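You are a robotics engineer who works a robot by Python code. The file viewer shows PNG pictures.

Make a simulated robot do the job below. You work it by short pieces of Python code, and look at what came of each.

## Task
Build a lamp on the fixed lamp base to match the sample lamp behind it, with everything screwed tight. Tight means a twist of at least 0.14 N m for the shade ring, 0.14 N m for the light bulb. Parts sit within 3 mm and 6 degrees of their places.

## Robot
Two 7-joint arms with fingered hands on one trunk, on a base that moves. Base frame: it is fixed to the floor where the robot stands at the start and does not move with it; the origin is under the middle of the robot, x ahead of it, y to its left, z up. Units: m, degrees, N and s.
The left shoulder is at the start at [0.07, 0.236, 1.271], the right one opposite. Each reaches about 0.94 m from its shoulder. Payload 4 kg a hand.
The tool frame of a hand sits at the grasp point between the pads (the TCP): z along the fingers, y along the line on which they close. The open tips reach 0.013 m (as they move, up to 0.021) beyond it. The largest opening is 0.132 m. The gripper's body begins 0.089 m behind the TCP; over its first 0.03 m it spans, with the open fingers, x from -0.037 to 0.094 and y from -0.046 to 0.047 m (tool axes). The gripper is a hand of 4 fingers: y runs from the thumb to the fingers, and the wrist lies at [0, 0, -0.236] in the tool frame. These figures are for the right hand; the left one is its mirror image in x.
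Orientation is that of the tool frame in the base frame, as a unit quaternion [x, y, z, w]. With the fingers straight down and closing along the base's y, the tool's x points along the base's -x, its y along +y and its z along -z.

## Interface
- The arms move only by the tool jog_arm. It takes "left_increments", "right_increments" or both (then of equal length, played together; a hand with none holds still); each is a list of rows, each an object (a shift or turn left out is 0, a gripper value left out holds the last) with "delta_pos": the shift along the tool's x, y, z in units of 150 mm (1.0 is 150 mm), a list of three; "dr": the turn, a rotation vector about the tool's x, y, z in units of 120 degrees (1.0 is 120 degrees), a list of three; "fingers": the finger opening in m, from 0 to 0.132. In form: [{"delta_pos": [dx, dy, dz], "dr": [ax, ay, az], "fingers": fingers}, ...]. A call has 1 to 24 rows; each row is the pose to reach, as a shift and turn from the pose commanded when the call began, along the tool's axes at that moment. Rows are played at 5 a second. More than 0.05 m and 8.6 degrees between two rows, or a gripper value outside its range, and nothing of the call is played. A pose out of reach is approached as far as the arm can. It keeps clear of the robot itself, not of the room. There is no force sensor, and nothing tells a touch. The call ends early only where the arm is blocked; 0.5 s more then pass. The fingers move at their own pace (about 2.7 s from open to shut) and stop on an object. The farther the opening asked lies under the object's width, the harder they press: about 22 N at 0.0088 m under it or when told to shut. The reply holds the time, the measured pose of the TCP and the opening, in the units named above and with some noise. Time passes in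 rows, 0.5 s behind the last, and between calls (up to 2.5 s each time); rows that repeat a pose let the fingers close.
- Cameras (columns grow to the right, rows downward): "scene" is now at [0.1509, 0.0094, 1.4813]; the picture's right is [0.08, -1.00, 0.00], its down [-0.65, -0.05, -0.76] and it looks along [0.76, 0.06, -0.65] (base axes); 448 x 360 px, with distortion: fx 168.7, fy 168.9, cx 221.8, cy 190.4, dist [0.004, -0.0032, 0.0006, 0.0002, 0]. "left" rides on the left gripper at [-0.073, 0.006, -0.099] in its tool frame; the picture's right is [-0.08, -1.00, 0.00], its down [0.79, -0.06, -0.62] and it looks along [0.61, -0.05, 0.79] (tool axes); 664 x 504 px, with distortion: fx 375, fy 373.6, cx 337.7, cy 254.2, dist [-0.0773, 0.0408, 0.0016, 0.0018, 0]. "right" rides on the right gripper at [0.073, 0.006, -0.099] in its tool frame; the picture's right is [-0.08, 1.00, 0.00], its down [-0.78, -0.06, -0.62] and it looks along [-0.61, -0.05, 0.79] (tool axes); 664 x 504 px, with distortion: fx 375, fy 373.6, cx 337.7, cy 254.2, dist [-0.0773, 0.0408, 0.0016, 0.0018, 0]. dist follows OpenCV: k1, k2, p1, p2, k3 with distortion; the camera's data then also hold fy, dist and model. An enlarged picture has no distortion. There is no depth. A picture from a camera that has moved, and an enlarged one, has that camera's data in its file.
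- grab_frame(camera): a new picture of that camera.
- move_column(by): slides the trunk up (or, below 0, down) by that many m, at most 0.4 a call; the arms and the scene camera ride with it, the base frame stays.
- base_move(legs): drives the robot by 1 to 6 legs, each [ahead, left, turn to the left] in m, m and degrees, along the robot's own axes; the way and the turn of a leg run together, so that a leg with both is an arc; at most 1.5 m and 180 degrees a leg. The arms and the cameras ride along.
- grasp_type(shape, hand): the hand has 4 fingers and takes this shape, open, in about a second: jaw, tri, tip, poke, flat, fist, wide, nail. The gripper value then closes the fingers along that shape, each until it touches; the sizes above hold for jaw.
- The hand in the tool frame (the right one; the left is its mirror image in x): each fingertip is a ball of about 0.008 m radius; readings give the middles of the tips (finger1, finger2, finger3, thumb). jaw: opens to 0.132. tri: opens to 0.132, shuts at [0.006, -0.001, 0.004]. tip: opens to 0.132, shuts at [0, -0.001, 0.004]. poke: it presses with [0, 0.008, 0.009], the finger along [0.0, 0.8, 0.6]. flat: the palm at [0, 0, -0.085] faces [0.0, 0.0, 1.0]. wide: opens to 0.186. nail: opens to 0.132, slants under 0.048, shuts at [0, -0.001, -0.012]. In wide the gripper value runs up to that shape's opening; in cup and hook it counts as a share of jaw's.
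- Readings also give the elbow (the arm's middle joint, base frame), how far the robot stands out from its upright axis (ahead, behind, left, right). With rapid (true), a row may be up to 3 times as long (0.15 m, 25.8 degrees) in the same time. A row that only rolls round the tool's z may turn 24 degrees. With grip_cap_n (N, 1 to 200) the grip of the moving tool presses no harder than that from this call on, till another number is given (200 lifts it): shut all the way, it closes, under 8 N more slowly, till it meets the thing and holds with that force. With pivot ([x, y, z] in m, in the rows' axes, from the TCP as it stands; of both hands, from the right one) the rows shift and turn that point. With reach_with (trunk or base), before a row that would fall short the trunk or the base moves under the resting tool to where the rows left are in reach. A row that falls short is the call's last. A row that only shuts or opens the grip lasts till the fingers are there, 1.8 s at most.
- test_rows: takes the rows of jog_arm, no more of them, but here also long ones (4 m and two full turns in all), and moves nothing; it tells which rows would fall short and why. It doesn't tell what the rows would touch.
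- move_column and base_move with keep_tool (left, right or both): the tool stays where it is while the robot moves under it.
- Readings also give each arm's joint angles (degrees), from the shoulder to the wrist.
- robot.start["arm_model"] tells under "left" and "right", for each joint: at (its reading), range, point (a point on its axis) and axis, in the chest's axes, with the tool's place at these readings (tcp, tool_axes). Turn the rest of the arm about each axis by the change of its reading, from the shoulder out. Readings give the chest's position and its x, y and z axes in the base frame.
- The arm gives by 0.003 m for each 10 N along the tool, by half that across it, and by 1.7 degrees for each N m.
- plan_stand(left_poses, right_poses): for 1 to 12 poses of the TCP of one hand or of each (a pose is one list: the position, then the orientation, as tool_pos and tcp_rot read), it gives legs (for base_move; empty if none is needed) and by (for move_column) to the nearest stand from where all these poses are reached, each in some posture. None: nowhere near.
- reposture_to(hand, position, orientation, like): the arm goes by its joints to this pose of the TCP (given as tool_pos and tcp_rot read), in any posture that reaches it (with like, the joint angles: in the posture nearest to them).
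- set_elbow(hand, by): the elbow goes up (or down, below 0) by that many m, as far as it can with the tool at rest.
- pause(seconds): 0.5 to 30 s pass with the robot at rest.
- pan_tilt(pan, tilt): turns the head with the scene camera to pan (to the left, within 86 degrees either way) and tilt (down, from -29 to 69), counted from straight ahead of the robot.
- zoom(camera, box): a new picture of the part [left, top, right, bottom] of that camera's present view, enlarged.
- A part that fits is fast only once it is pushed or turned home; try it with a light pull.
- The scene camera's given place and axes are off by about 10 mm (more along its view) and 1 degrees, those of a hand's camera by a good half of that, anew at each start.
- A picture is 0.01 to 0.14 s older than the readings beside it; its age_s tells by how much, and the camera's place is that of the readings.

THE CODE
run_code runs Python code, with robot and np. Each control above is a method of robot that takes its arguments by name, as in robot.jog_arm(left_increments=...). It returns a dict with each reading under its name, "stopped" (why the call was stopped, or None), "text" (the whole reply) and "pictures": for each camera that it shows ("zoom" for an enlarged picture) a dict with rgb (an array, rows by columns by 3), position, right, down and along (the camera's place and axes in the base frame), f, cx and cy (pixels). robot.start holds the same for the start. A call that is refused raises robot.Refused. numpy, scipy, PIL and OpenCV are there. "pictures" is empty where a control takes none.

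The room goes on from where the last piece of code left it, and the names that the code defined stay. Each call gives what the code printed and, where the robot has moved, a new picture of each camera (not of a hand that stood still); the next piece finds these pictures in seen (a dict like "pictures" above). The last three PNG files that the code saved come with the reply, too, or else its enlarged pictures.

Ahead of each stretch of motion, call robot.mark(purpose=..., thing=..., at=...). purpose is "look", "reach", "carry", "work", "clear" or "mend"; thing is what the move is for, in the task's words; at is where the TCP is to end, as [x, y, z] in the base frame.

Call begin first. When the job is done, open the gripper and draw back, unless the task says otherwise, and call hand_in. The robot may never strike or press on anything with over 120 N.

Request:
begin()

```text
The code runs in /workdir/runs/start0.
time: 0.0
left_tool_pos: [0.49, 0.4501, 1.1006]
left_tcp_rot: [0.0, 1.0, 0.0, -0.001]
left_finger_gap: 0.1316
left_shape: jaw
left_fingertips: [[-0.0226, 0.0739, 0.0055], [-0.0003, 0.0738, 0.0047], [0.0231, 0.0746, 0.0049], [-0.0001, -0.076, 0.0045]]
left_joint angles: [-23.4, 135.1, 13.0, 102.1, -62.6, 35.8, -144.0]
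left_elbow: [0.2, 0.4767, 1.4893]
right_tool_pos: [0.4077, -0.0415, 1.1159]
right_tcp_rot: [0.001, 1.0, -0.001, -0.001]
right_finger_gap: 0.1318
right_shape: jaw
right_fingertips: [[0.0227, 0.0741, 0.0057], [-0.0005, 0.0741, 0.0059], [-0.0241, 0.0744, 0.0052], [-0.0003, -0.0755, 0.0045]]
right_joint angles: [119.7, 20.7, -92.9, 117.3, -83.7, 28.0, 97.6]
right_elbow: [0.3644, -0.3289, 1.4366]
trunk travel left (down, up): [-0.75, 0.19]
robot x, y, heading: [0.0021, 0.0003, 0.1]
stands out: [0.59, 0.288, 0.558, 0.386]
chest position: [0.0031, 0.0006, 1.2708]
chest axes: [[1.0, 0.0, -0.0032], [0.0, 1.0, -0.0013], [0.0032, 0.0013, 1.0]]
head pan, tilt: [4.5, 40.1]
at 0 s; pictures: scene, right, left
```

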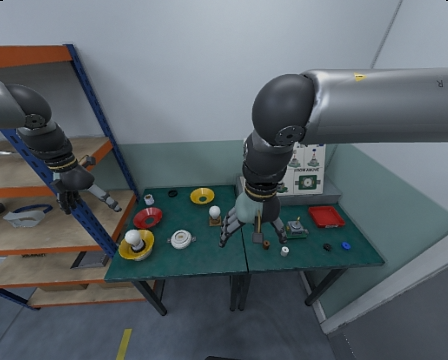

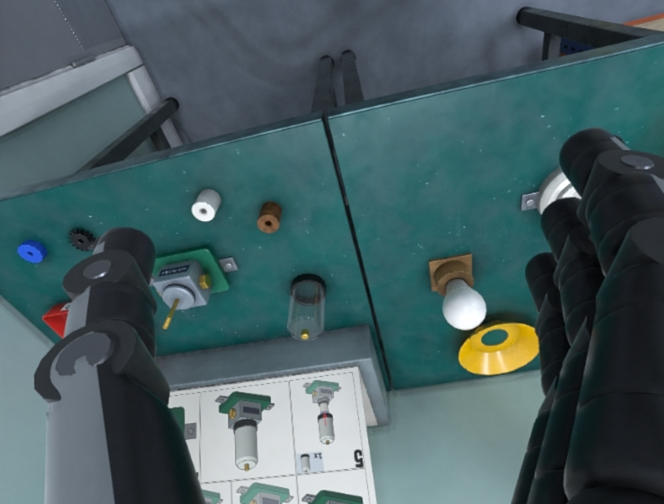

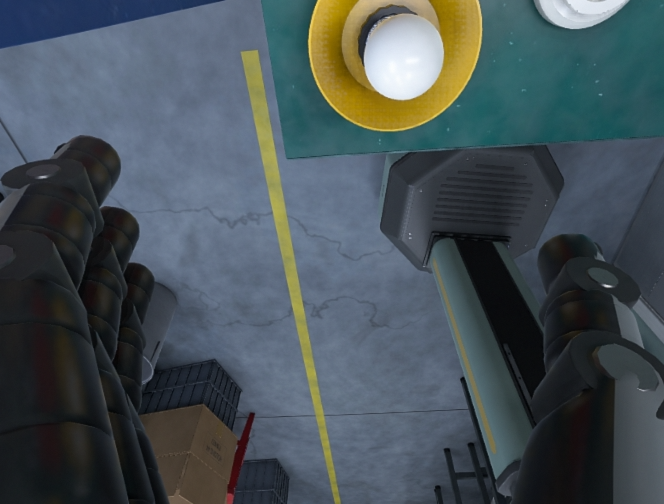

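```python
import numpy as np, json
from PIL import Image
print(robot.start.keys())
print(robot.start['arm_model'])
for k,v in robot.start['pictures'].items():
    print(k,{a:b for a,b in v.items() if a!='rgb'})
Z={}
Z['a']=robot.zoom(camera='scene',box=[105,175,245,287])['pictures']['zoom']
Z['b']=robot.zoom(camera='scene',box=[110,215,180,271])['pictures']['zoom']
Z['c']=robot.zoom(camera='scene',box=[160,180,235,240])['pictures']['zoom']
print({a:b for a,b in Z['a'].items() if a!='rgb'}, Z['a']['rgb'].shape)
```

```text
dict_keys(['stopped', 'text', 'time', 'left_tool_pos', 'left_tcp_rot', 'left_finger_gap', 'left_shape', 'left_fingertips', 'left_joint angles', 'left_elbow', 'right_tool_pos', 'right_tcp_rot', 'right_finger_gap', 'right_shape', 'right_fingertips', 'right_joint angles', 'right_elbow', 'trunk travel left (down, up)', 'robot x, y, heading', 'stands out', 'chest position', 'chest axes', 'head pan, tilt', 'pictures', 'arm_model'])
{'left': {'at': [-23.4, 135.13, 13.04, 102.05, -62.62, 35.76, -144.04], 'range': [[-66.0, 170.0], [-23.0, 147.0], [-147.0, 147.0], [2.0, 144.0], [-84.0, 84.0], [-115.0, 115.0], [-172.0, 172.0]], 'point': [[0.0659, 0.1606, 0.0007], [0.0659, 0.2339, 0.0008], [0.095, 0.3073, 0.0688], [0.1931, 0.4737, 0.2199], [0.4541, 0.4093, 0.135], [0.4814, 0.4465, 0.0715], [0.4817, 0.4466, 0.0165]], 'axis': [[0.0, -1.0, -0.0013], [0.919, 0.0005, -0.3942], [-0.2794, -0.7046, -0.6522], [-0.0636, 0.6914, -0.7197], [-0.4733, -0.6558, -0.5882], [-0.8094, 0.5872, -0.0034], [-0.0055, -0.0017, 1.0]], 'slides': [False, False, False, False, False, False, False], 'tcp': [0.4827, 0.4469, -0.1648], 'tool_axes': [[-1.0, 0.0, -0.0055], [0.0, 1.0, 0.0017], [0.0055, 0.0017, -1.0]]}, 'right': {'at': [119.69, 20.65, -92.91, 117.35, -83.65, 28.04, 97.6], 'range': [[-66.0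, 170.0], [-23.0, 147.0], [-147.0, 147.0], [2.0, 144.0], [-84.0, 84.0], [-115.0, 115.0], [-172.0, 172.0]], 'point': [[0.0659, -0.1639, 0.0003], [0.0659, -0.2371, 0.0002], [0.1505, -0.2739, 0.0487], [0.3582, -0.3305, 0.1661], [0.3634, -0.0489, 0.154], [0.4003, -0.0439, 0.0849], [0.4006, -0.0438, 0.0299]], 'axis': [[0.0, -1.0, -0.0013], [0.4981, 0.0011, -0.8671], [0.8114, -0.3533, 0.4656], [-0.4819, 0.0465, 0.875], [0.8727, 0.1154, 0.4745], [-0.1318, 0.9913, 0.0012], [0.0048, 0.0018, -1.0]], 'slides': [False, False, False, False, False, False, False], 'tcp': [0.4015, -0.0435, -0.1514], 'tool_axes': [[-1.0, 0.0005, -0.0048], [0.0005, 1.0, 0.0018], [0.0048, 0.0018, -1.0]]}}
scene {'position': array([0.1509, 0.0094, 1.4813]), 'right': array([ 0.0784, -0.9969,  0.001 ]), 'down': array([-0.6452, -0.0515, -0.7622]), 'along': array([ 0.7599,  0.0591, -0.6473]), 'f': 168.7, 'cx': 221.8, 'cy': 190.4, 'fy': 168.9, 'dist': array([ 0.004 , -0.0032,  0.0006,  0.0002,  0.    ]), 'model': 'radial', 'age_s': 0.029}
right {'position': array([ 0.3354, -0.0356,  1.2151]), 'right': array([ 7.75e-02,  9.97e-01, -6.00e-04]), 'down': array([ 0.7865, -0.0608,  0.6146]), 'along': array([ 0.6126, -0.0482, -0.7889]), 'f': 375.0, 'cx': 337.7, 'cy': 254.2, 'fy': 373.6, 'dist': array([-0.0773,  0.0408,  0.0016,  0.0018,  0.    ]), 'model': 'radial', 'age_s': 0.031}
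left {'position': array([0.564 , 0.4557, 1.1999]), 'right': array([ 0.0791, -0.9969, -0.001 ]), 'down': array([-0.7838, -0.0629,  0.6178]), 'along': array([-0.6159, -0.048 , -0.7863]), 'f': 375.0, 'cx': 337.7, 'cy': 254.2, 'fy': 373.6, 'dist': array([-0.0773,  0.0408,  0.0016,  0.0018,  0.    ]), 'model': 'radial', 'age_s': 0.049}
{'position': array([0.1509, 0.0094, 1.4813]), 'right': array([ 0.0784, -0.9969,  0.001 ]), 'down': array([-0.6452, -0.0515, -0.7622]), 'along': array([ 0.7599,  0.0591, -0.6473]), 'f': 540.2, 'cx': 373.7, 'cy': 49.6, 'age_s': 0.029} (358, 448, 3)
at 0 s; pictures: 002_zoom.png, 003_zoom.png, 004_zoom.png
```

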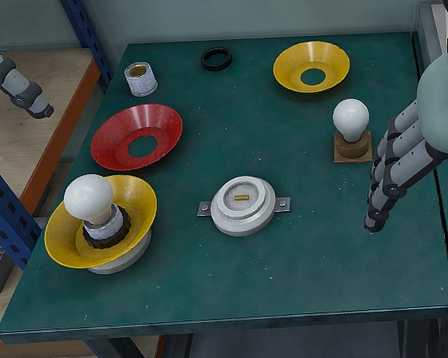

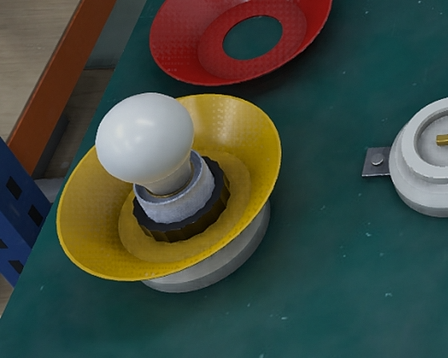

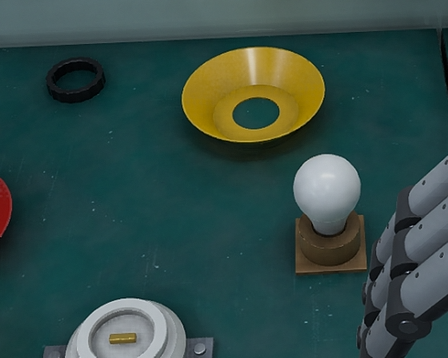

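```python
def zs(cam,box,name,scale=2):
    p=robot.zoom(camera=cam,box=box)['pictures']['zoom']
    Z[name]=p
    im=Image.fromarray(p['rgb']); im=im.resize((im.width*scale,im.height*scale),Image.LANCZOS); im.save(name+'.png')
    print(name,p['f'],p['cx'],p['cy'],p['rgb'].shape)
    return p
zs('scene',[160,222,205,258],'base');zs('scene',[137,184,185,222],'sock');zs('scene',[113,221,163,266],'sample')
```

```text
base 1677.9 614.5 -312.9 (358, 448, 3)
sock 1574.7 791.4 62.1 (358, 448, 3)
sample 1344.9 891.6 -243.0 (358, 448, 3)
at 0 s; pictures: base.png, sock.png, sample.png
```

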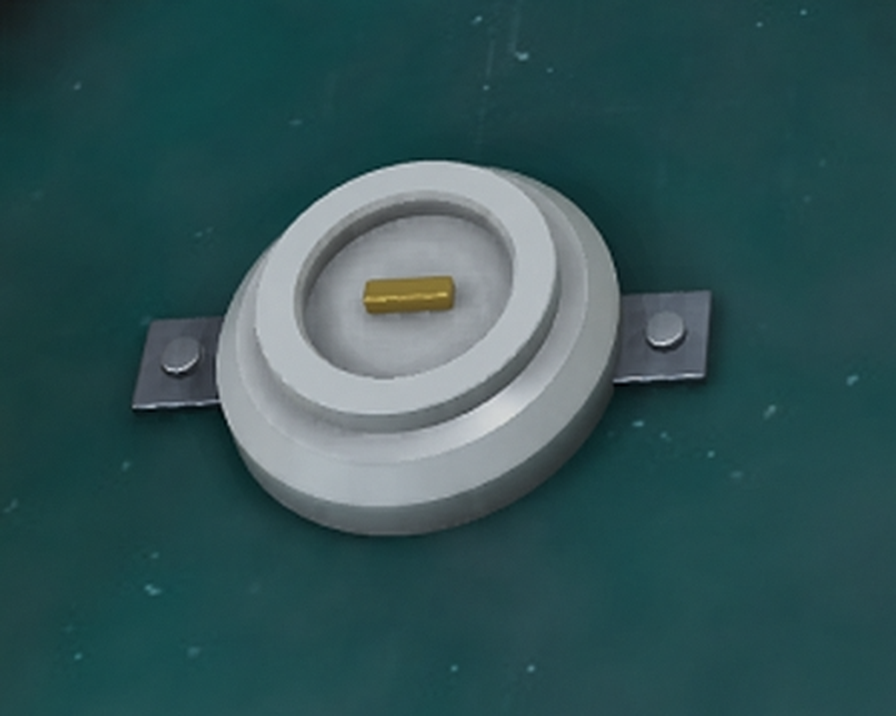

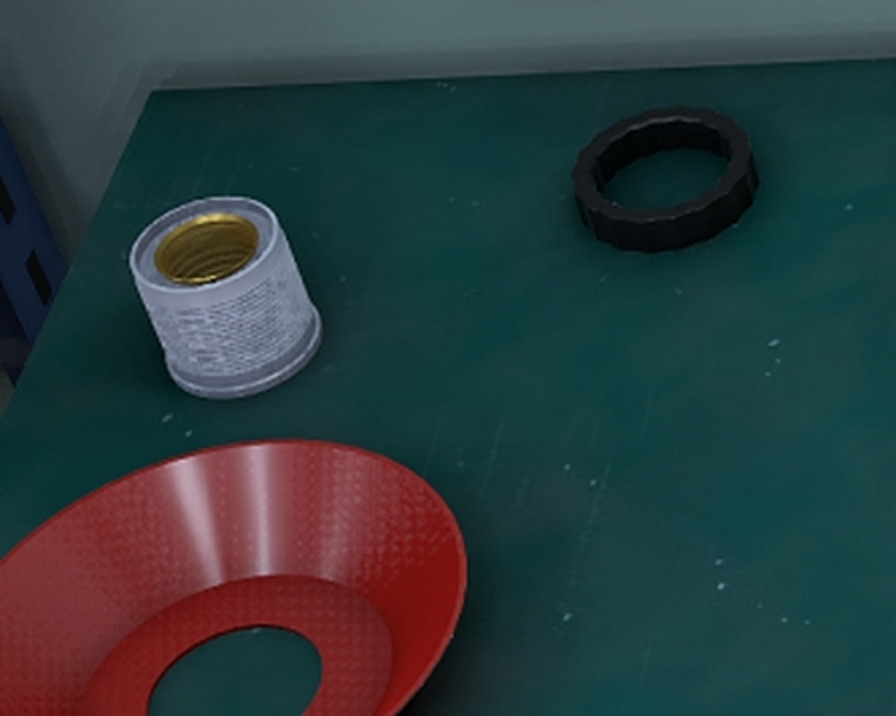

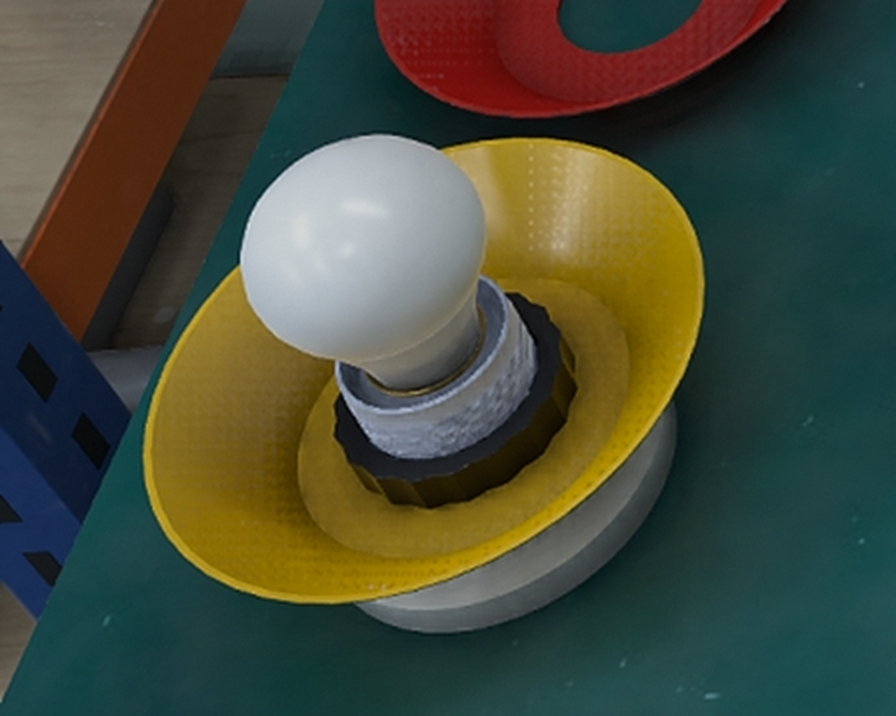

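```python
zs('left',[290,0,490,150],'Lsample');zs('left',[500,0,664,124],'Lbase');zs('right',[410,235,570,385],'Rbulb')
```

```text
Lsample 1188.5 161.4 838.5 (504, 664, 3)
Lbase 1434.8 -629.8 1015.1 (504, 664, 3)
Rbulb 1225.0 -175.4 65.0 (504, 664, 3)
at 0 s; pictures: Lsample.png, Lbase.png, Rbulb.png
```

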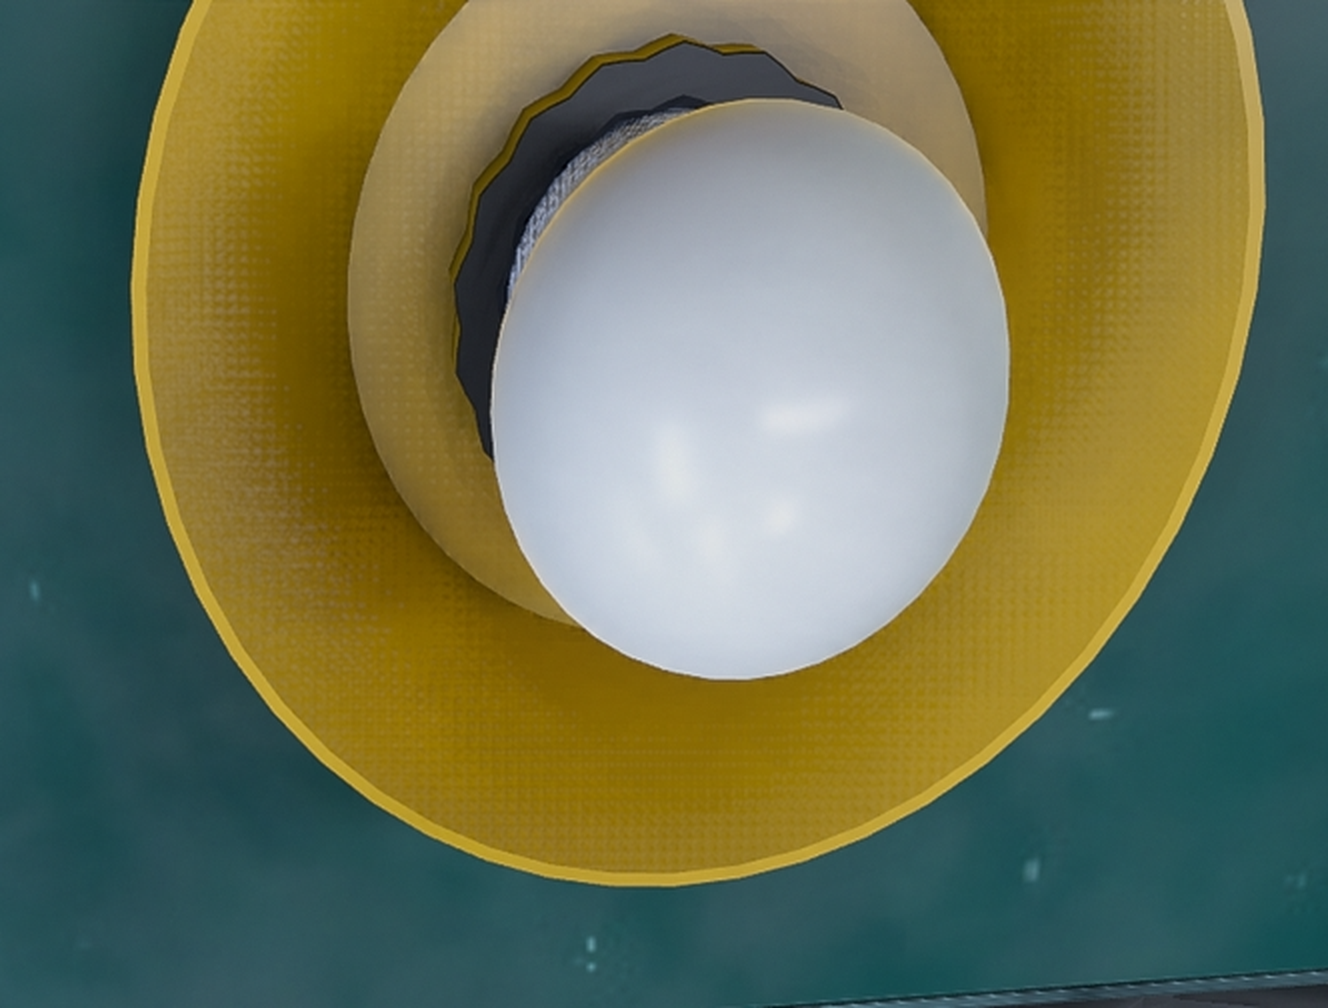

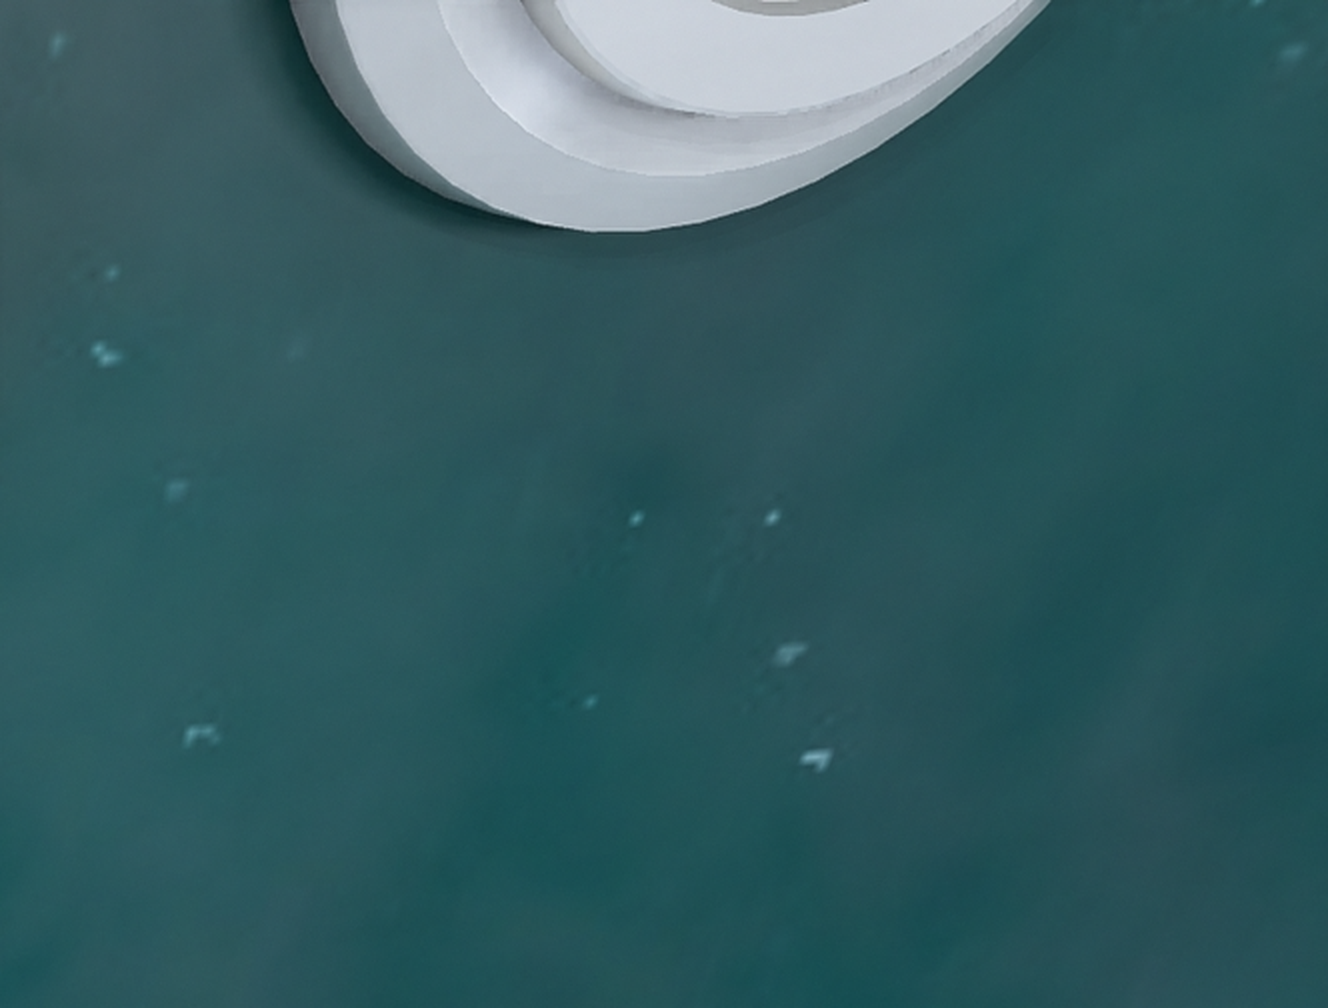

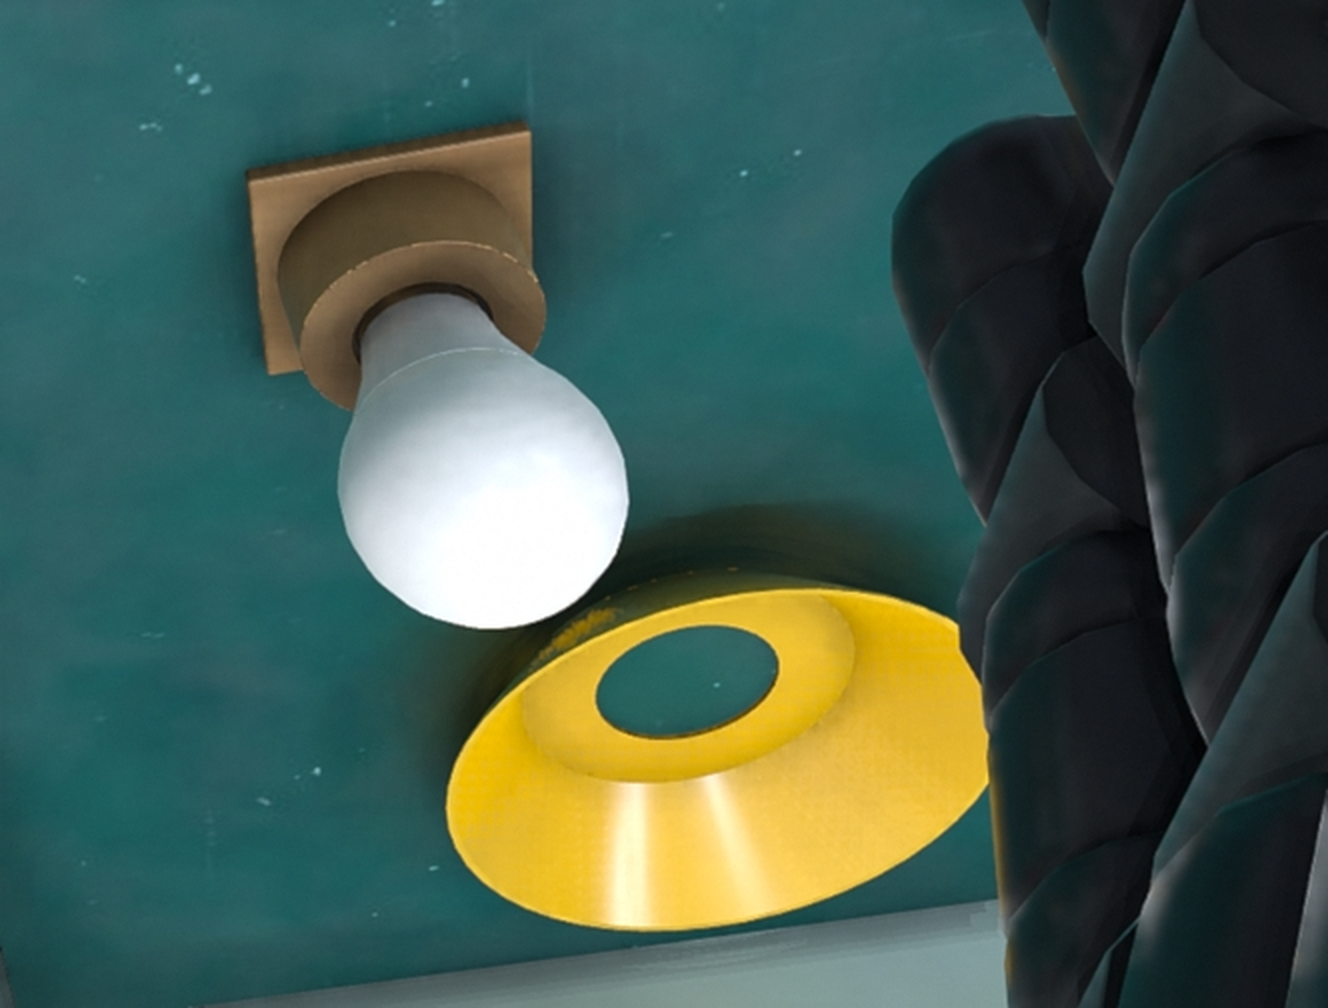

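```python
zs('right',[490,150,610,240],'Rbase');zs('scene',[183,182,233,230],'bulb');zs('scene',[138,188,162,210],'sock2')
```

```text
Rbase 1964.6 -805.8 573.9 (504, 664, 3)
bulb 1262.1 327.1 62.9 (358, 448, 3)
sock2 2488.1 1282.5 53.0 (358, 448, 3)
at 0 s; pictures: Rbase.png, bulb.png, sock2.png
```

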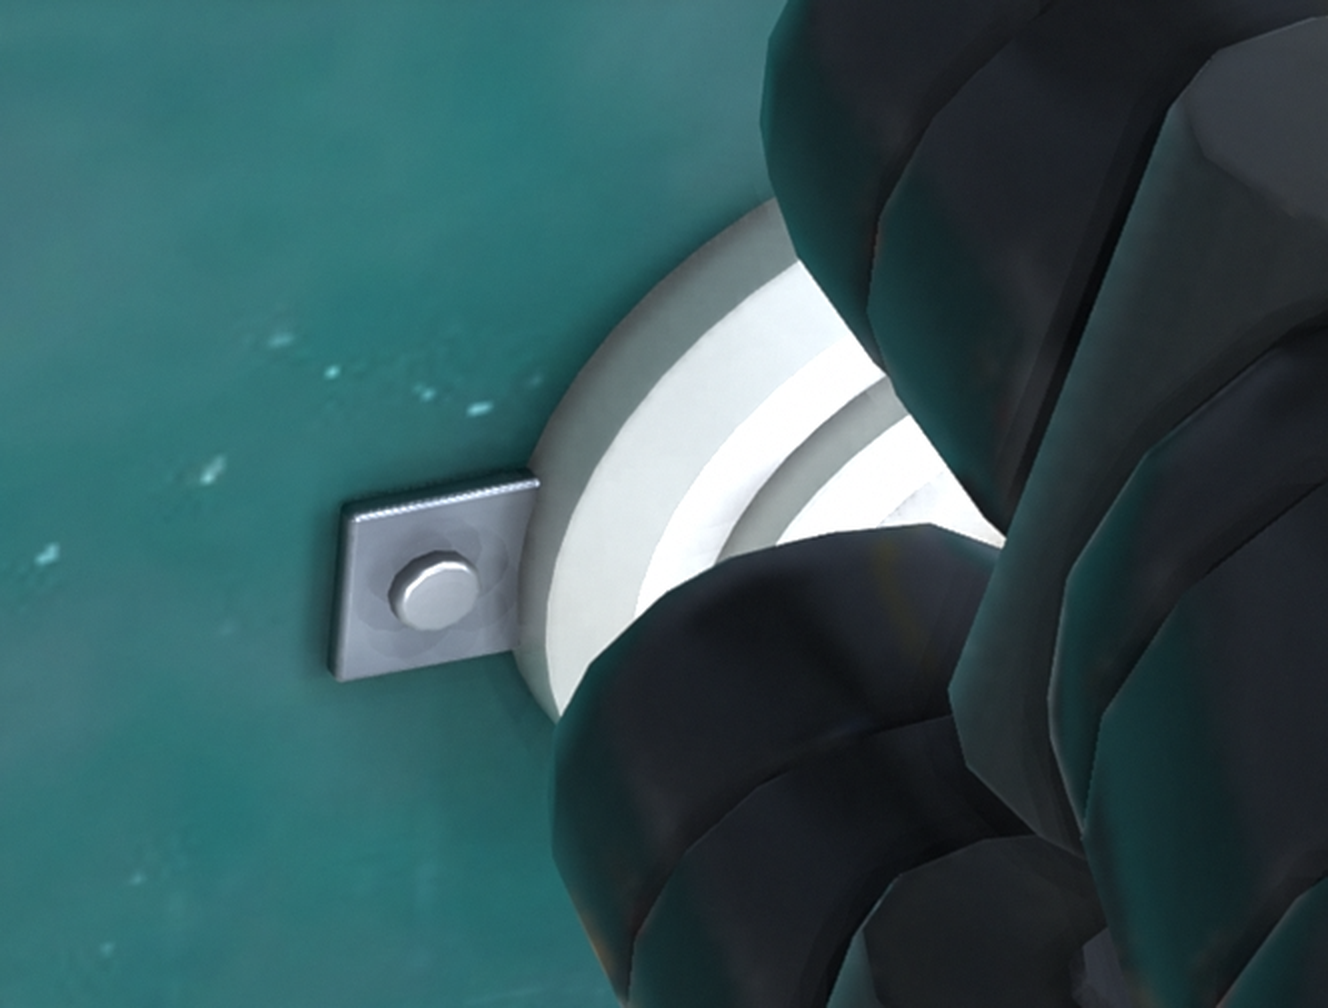

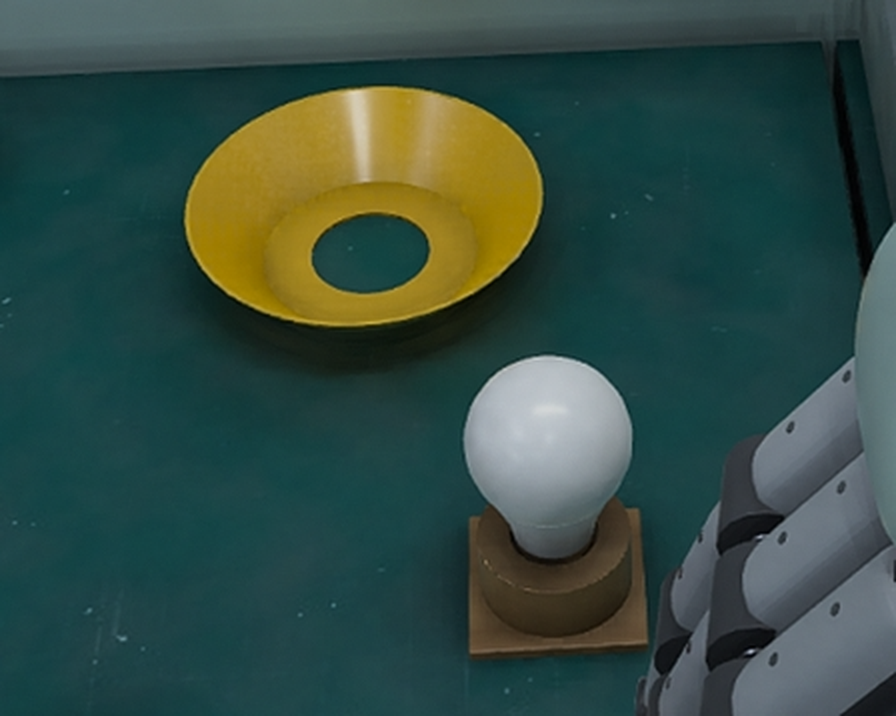

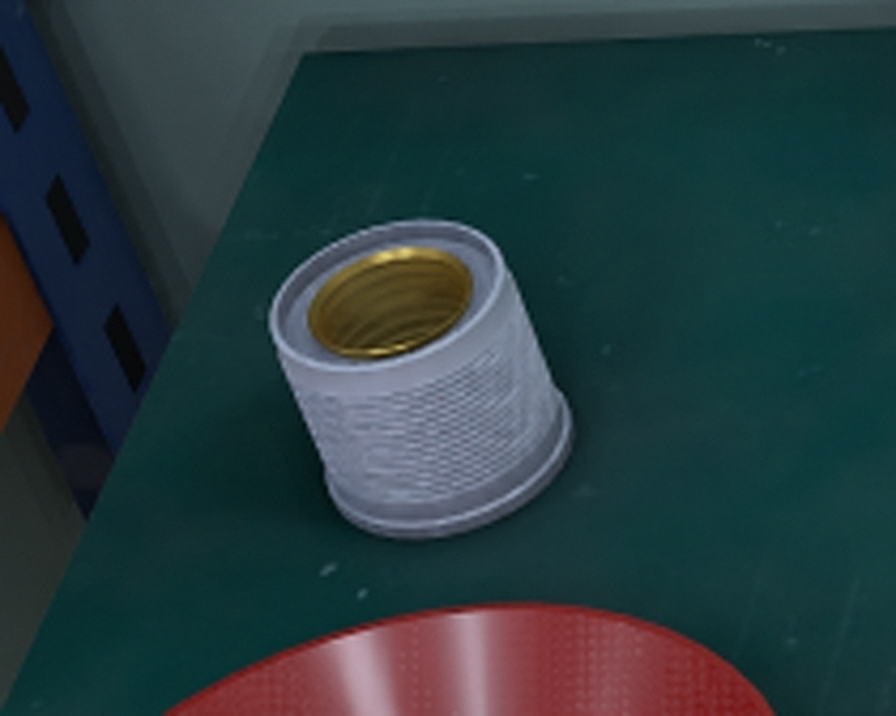

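```python
import cv2
from scipy.spatial.transform import Rotation as Rot
from scipy.optimize import least_squares
def ray(p,u,v,s=1):
    if s!=1:
        u=(u+0.5)/s-0.5; v=(v+0.5)/s-0.5
    fy=p.get('fy',p['f'])
    if 'dist' in p and p['dist'] is not None:
        K=np.array([[p['f'],0,p['cx']],[0,fy,p['cy']],[0,0,1]])
        x,y=cv2.undistortPointsIter(np.array([[[u,v]]],float),K,np.array(p['dist'],float),None,None,(3,50,1e-9))[0,0]
    else:
        x=(u-p['cx'])/p['f'];y=(v-p['cy'])/fy
    d=x*np.array(p['right'])+y*np.array(p['down'])+np.array(p['along'])
    return np.array(p['position']),d/np.linalg.norm(d)
def proj(p,P,s=1):
    P=np.atleast_2d(P)-np.array(p['position'])
    x=P@p['right']/(P@p['along']);y=P@p['down']/(P@p['along'])
    if 'dist' in p and p['dist'] is not None:
        k1,k2,p1,p2,k3=p['dist'];r2=x*x+y*y;f=1+k1*r2+k2*r2**2+k3*r2**3
        x,y=x*f+2*p1*x*y+p2*(r2+2*x*x),y*f+p1*(r2+2*y*y)+2*p2*x*y
    uv=np.stack([x*p['f']+p['cx'],y*p.get('fy',p['f'])+p['cy']],1)
    return (uv+0.5)*s-0.5
def onz(p,u,v,z,s=1):
    o,d=ray(p,u,v,s);return o+d*(z-o[2])/d[2]
def tri(rs):
    A=np.zeros((3,3));b=np.zeros(3)
    for o,d in rs:
        M=np.eye(3)-np.outer(d,d);A+=M;b+=M@o
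    P=np.linalg.solve(A,b)
    return P,[round(np.linalg.norm(np.cross(P-o,d)),4) for o,d in rs]
np.set_printoptions(precision=4,suppress=True,linewidth=150)
for n,a,b in [('screw',('base',666,327),('Rbase',437,597)),('tabnear',('base',704,376),('Rbase',350,518)),('tabfar',('base',710,291),('Rbase',340,680)),
   ('hNL',('bulb',470,653),('Rbulb',529,130)),('hNR',('bulb',648,644),('Rbulb',250,183)),('hFR',('bulb',639,509),('Rbulb',270,374)),
   ('shadehole',('bulb',371,253),('Rbulb',687,682)),('bulbc',('bulb',548,437),('Rbulb',483,490)),('samplebulb',('sample',364,247),('Lsample',750,388))]:
    print(n,*tri([ray(Z[a[0]],a[1],a[2],2),ray(Z[b[0]],b[1],b[2],2)]))
```

```text
screw [0.561  0.1637 0.852 ] [np.float64(0.0005), np.float64(0.0005)]
tabnear [0.5521 0.1538 0.8489] [np.float64(0.0001), np.float64(0.0001)]
tabfar [0.571  0.1561 0.8515] [np.float64(0.0005), np.float64(0.0005)]
hNL [0.6228 0.1024 0.8638] [np.float64(0.002), np.float64(0.002)]
hNR [0.6166 0.048  0.8816] [np.float64(0.002), np.float64(0.002)]
hFR [0.6733 0.0565 0.8737] [np.float64(0.0037), np.float64(0.0037)]
shadehole [0.8079 0.167  0.8475] [np.float64(0.0057), np.float64(0.0057)]
bulbc [0.6585 0.0825 0.9205] [np.float64(0.0039), np.float64(0.0039)]
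samplebulb [0.5189 0.4015 0.8976] [np.float64(0.0033), np.float64(0.0033)]
at 0 s; pictures: none, as the robot has not moved
```

```python
S0=robot.start['pictures']
for k in ['scene','left','right']:
    im=Image.fromarray(S0[k]['rgb']); im.resize((im.width*2,im.height*2),Image.LANCZOS).save('s_'+k+'.png')
zs('scene',[95,250,265,360],'legs')
zs('left',[240,110,340,186],'Lcorner')
zs('scene',[98,262,128,286],'Scorner')
```

```text
legs 444.3 334.3 -122.2 (358, 448, 3)
Lcorner 2402.6 643.6 944.5 (504, 664, 3)
Scorner 2488.1 1826.5 -1049.7 (358, 448, 3)
at 0 s; pictures: legs.png, Lcorner.png, Scorner.png
```

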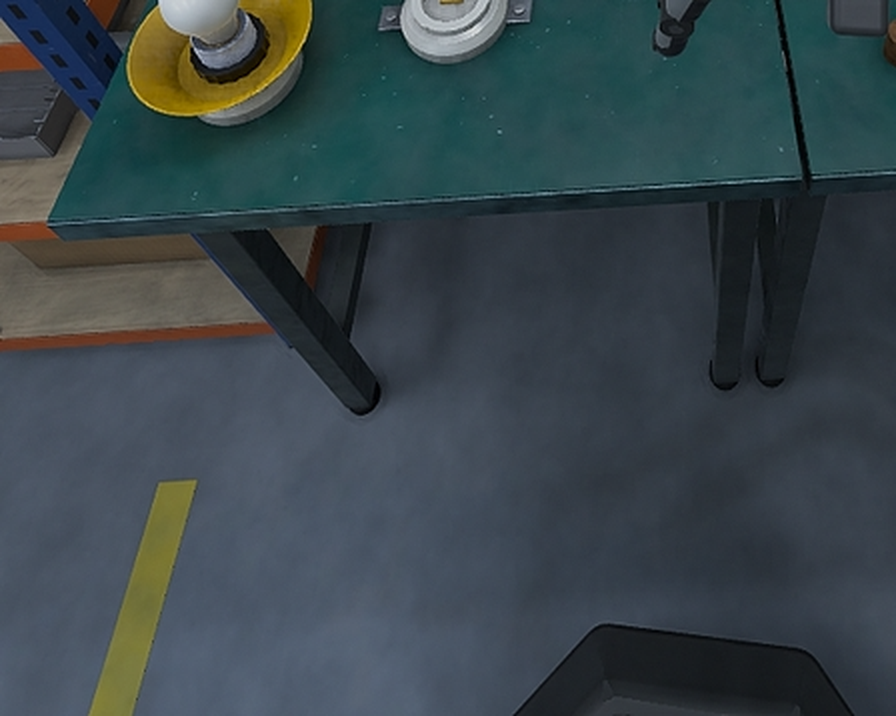

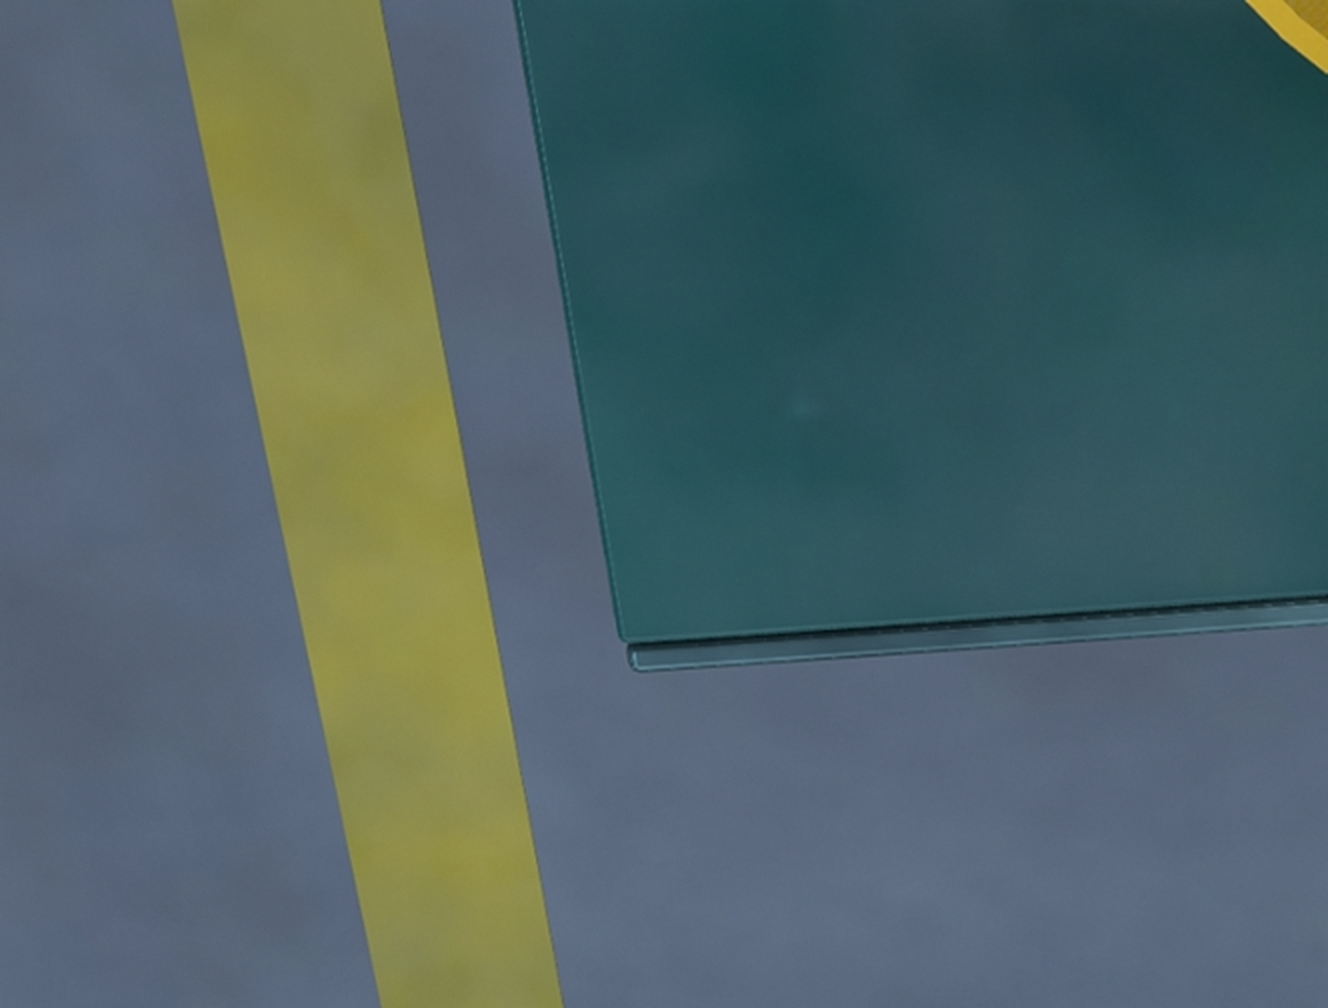

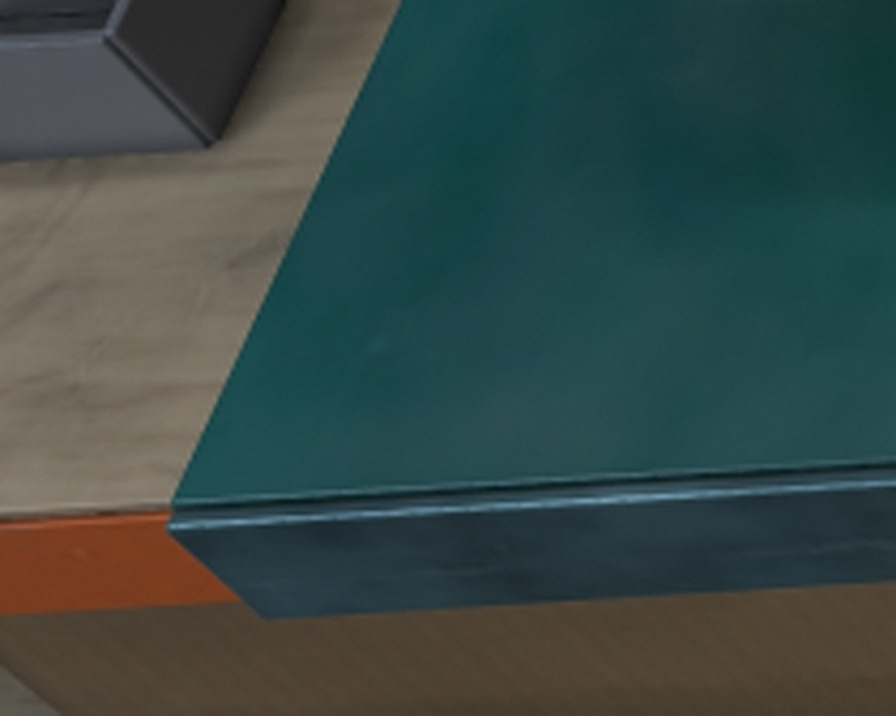

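```python
print(tri([ray(Z['Lcorner'],622,640,2),ray(Z['Scorner'],174,503,2)]))
for u,v in [(364,402),(724,378),(770,375)]: print('leg',onz(Z['legs'],u,v,0,2))
for u,v in [(600,625),(808,650)]: print('mybase',onz(Z['legs'],u,v,0.25,2),onz(Z['legs'],u,v,0.15,2))
for zt in (0.80,0.82,0.85):
  print(zt)
  print(' edge',onz(Z['legs'],50,220,zt,2),onz(Z['legs'],800,180,zt,2), onz(Z['sock'],152,92,zt,2))
  print(' sock',onz(Z['sock'],243,340,zt,2),' ring',onz(Z['sock'],668,195,zt,2),' shade',onz(Z['bulb'],371,253,zt,2),' base',onz(Z['base'],423,343,zt,2),'holder',onz(Z['bulb'],557,582,zt,2))
```

```text
(array([0.3886, 0.4951, 0.7952]), [np.float64(0.0077), np.float64(0.0077)])
leg [0.4763 0.458  0.    ]
leg [ 0.5438 -0.0389  0.    ]
leg [ 0.5526 -0.1037  0.    ]
mybase [0.2596 0.0857 0.25  ] [0.2684 0.0919 0.15  ]
mybase [ 0.2581 -0.12    0.25  ] [ 0.2668 -0.1305  0.15  ]
0.8
 edge [0.3909 0.4828 0.8   ] [ 0.4634 -0.0663  0.8   ] [0.9292 0.5553 0.8   ]
 sock [0.8153 0.4765 0.8   ]  ring [0.8918 0.3658 0.8   ]  shade [0.865  0.1769 0.8   ]  base [0.5867 0.2323 0.8   ] holder [0.7067 0.0861 0.8   ]
0.82
 edge [0.3839 0.4689 0.82  ] [ 0.4543 -0.0641  0.82  ] [0.9064 0.5393 0.82  ]
 sock [0.7958 0.4628 0.82  ]  ring [0.87   0.3553 0.82  ]  shade [0.8441 0.172  0.82  ]  base [0.5739 0.2258 0.82  ] holder [0.6904 0.0839 0.82  ]
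0.85
 edge [0.3733 0.4481 0.85  ] [ 0.4405 -0.0608  0.85  ] [0.8721 0.5152 0.85  ]
 sock [0.7665 0.4422 0.85  ]  ring [0.8374 0.3397 0.85  ]  shade [0.8126 0.1646 0.85  ]  base [0.5547 0.216  0.85  ] holder [0.6659 0.0805 0.85  ]
at 0 s; pictures: none, as the robot has not moved
```

```python
def tiles(cam,box,nx,ny,ov=0.08):
    out=[];l,t,r,b=box
    w=(r-l)/nx;h=(b-t)/ny
    W,H=(448,360) if cam=='scene' else (664,504)
    for i in range(nx):
        for j in range(ny):
            bx=[max(0,l+w*(i-ov)),max(0,t+h*(j-ov)),min(W,l+w*(i+1+ov)),min(H,t+h*(j+1+ov))]
            out.append(robot.zoom(camera=cam,box=[int(round(x)) for x in bx])['pictures']['zoom'])
    return out
def topdown(ps,z,xr=(0.36,0.96),yr=(-0.12,0.58),res=0.0005):
    xs=np.arange(xr[1],xr[0],-res);ys=np.arange(yr[1],yr[0],-res)
    X,Y=np.meshgrid(xs,ys,indexing='ij');P=np.stack([X.ravel(),Y.ravel(),np.full(X.size,z)],1)
    out=np.zeros(X.shape+(3,),np.uint8);best=np.zeros(X.shape)
    for p in ps:
        uv=proj(p,P).reshape(X.shape+(2,)).astype(np.float32);h,w=p['rgb'].shape[:2]
        m=np.minimum(np.minimum(uv[...,0],w-1-uv[...,0]),np.minimum(uv[...,1],h-1-uv[...,1]))
        m[((P-p['position'])@p['along']).reshape(X.shape)<=0]=-1
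        im=cv2.remap(p['rgb'],uv[...,0],uv[...,1],cv2.INTER_LINEAR)
        k=m>best;out[k]=im[k];best[k]=m[k]
    return out
T0={'scene':tiles('scene',[104,184,250,284],3,3),'left':tiles('left',[260,0,664,165],3,2),'right':tiles('right',[320,40,664,400],3,3)}
for k in T0: Image.fromarray(topdown(T0[k],0.82)).save('td_'+k+'.png')
```

```text
at 0 s; pictures: td_scene.png, td_left.png, td_right.png
```

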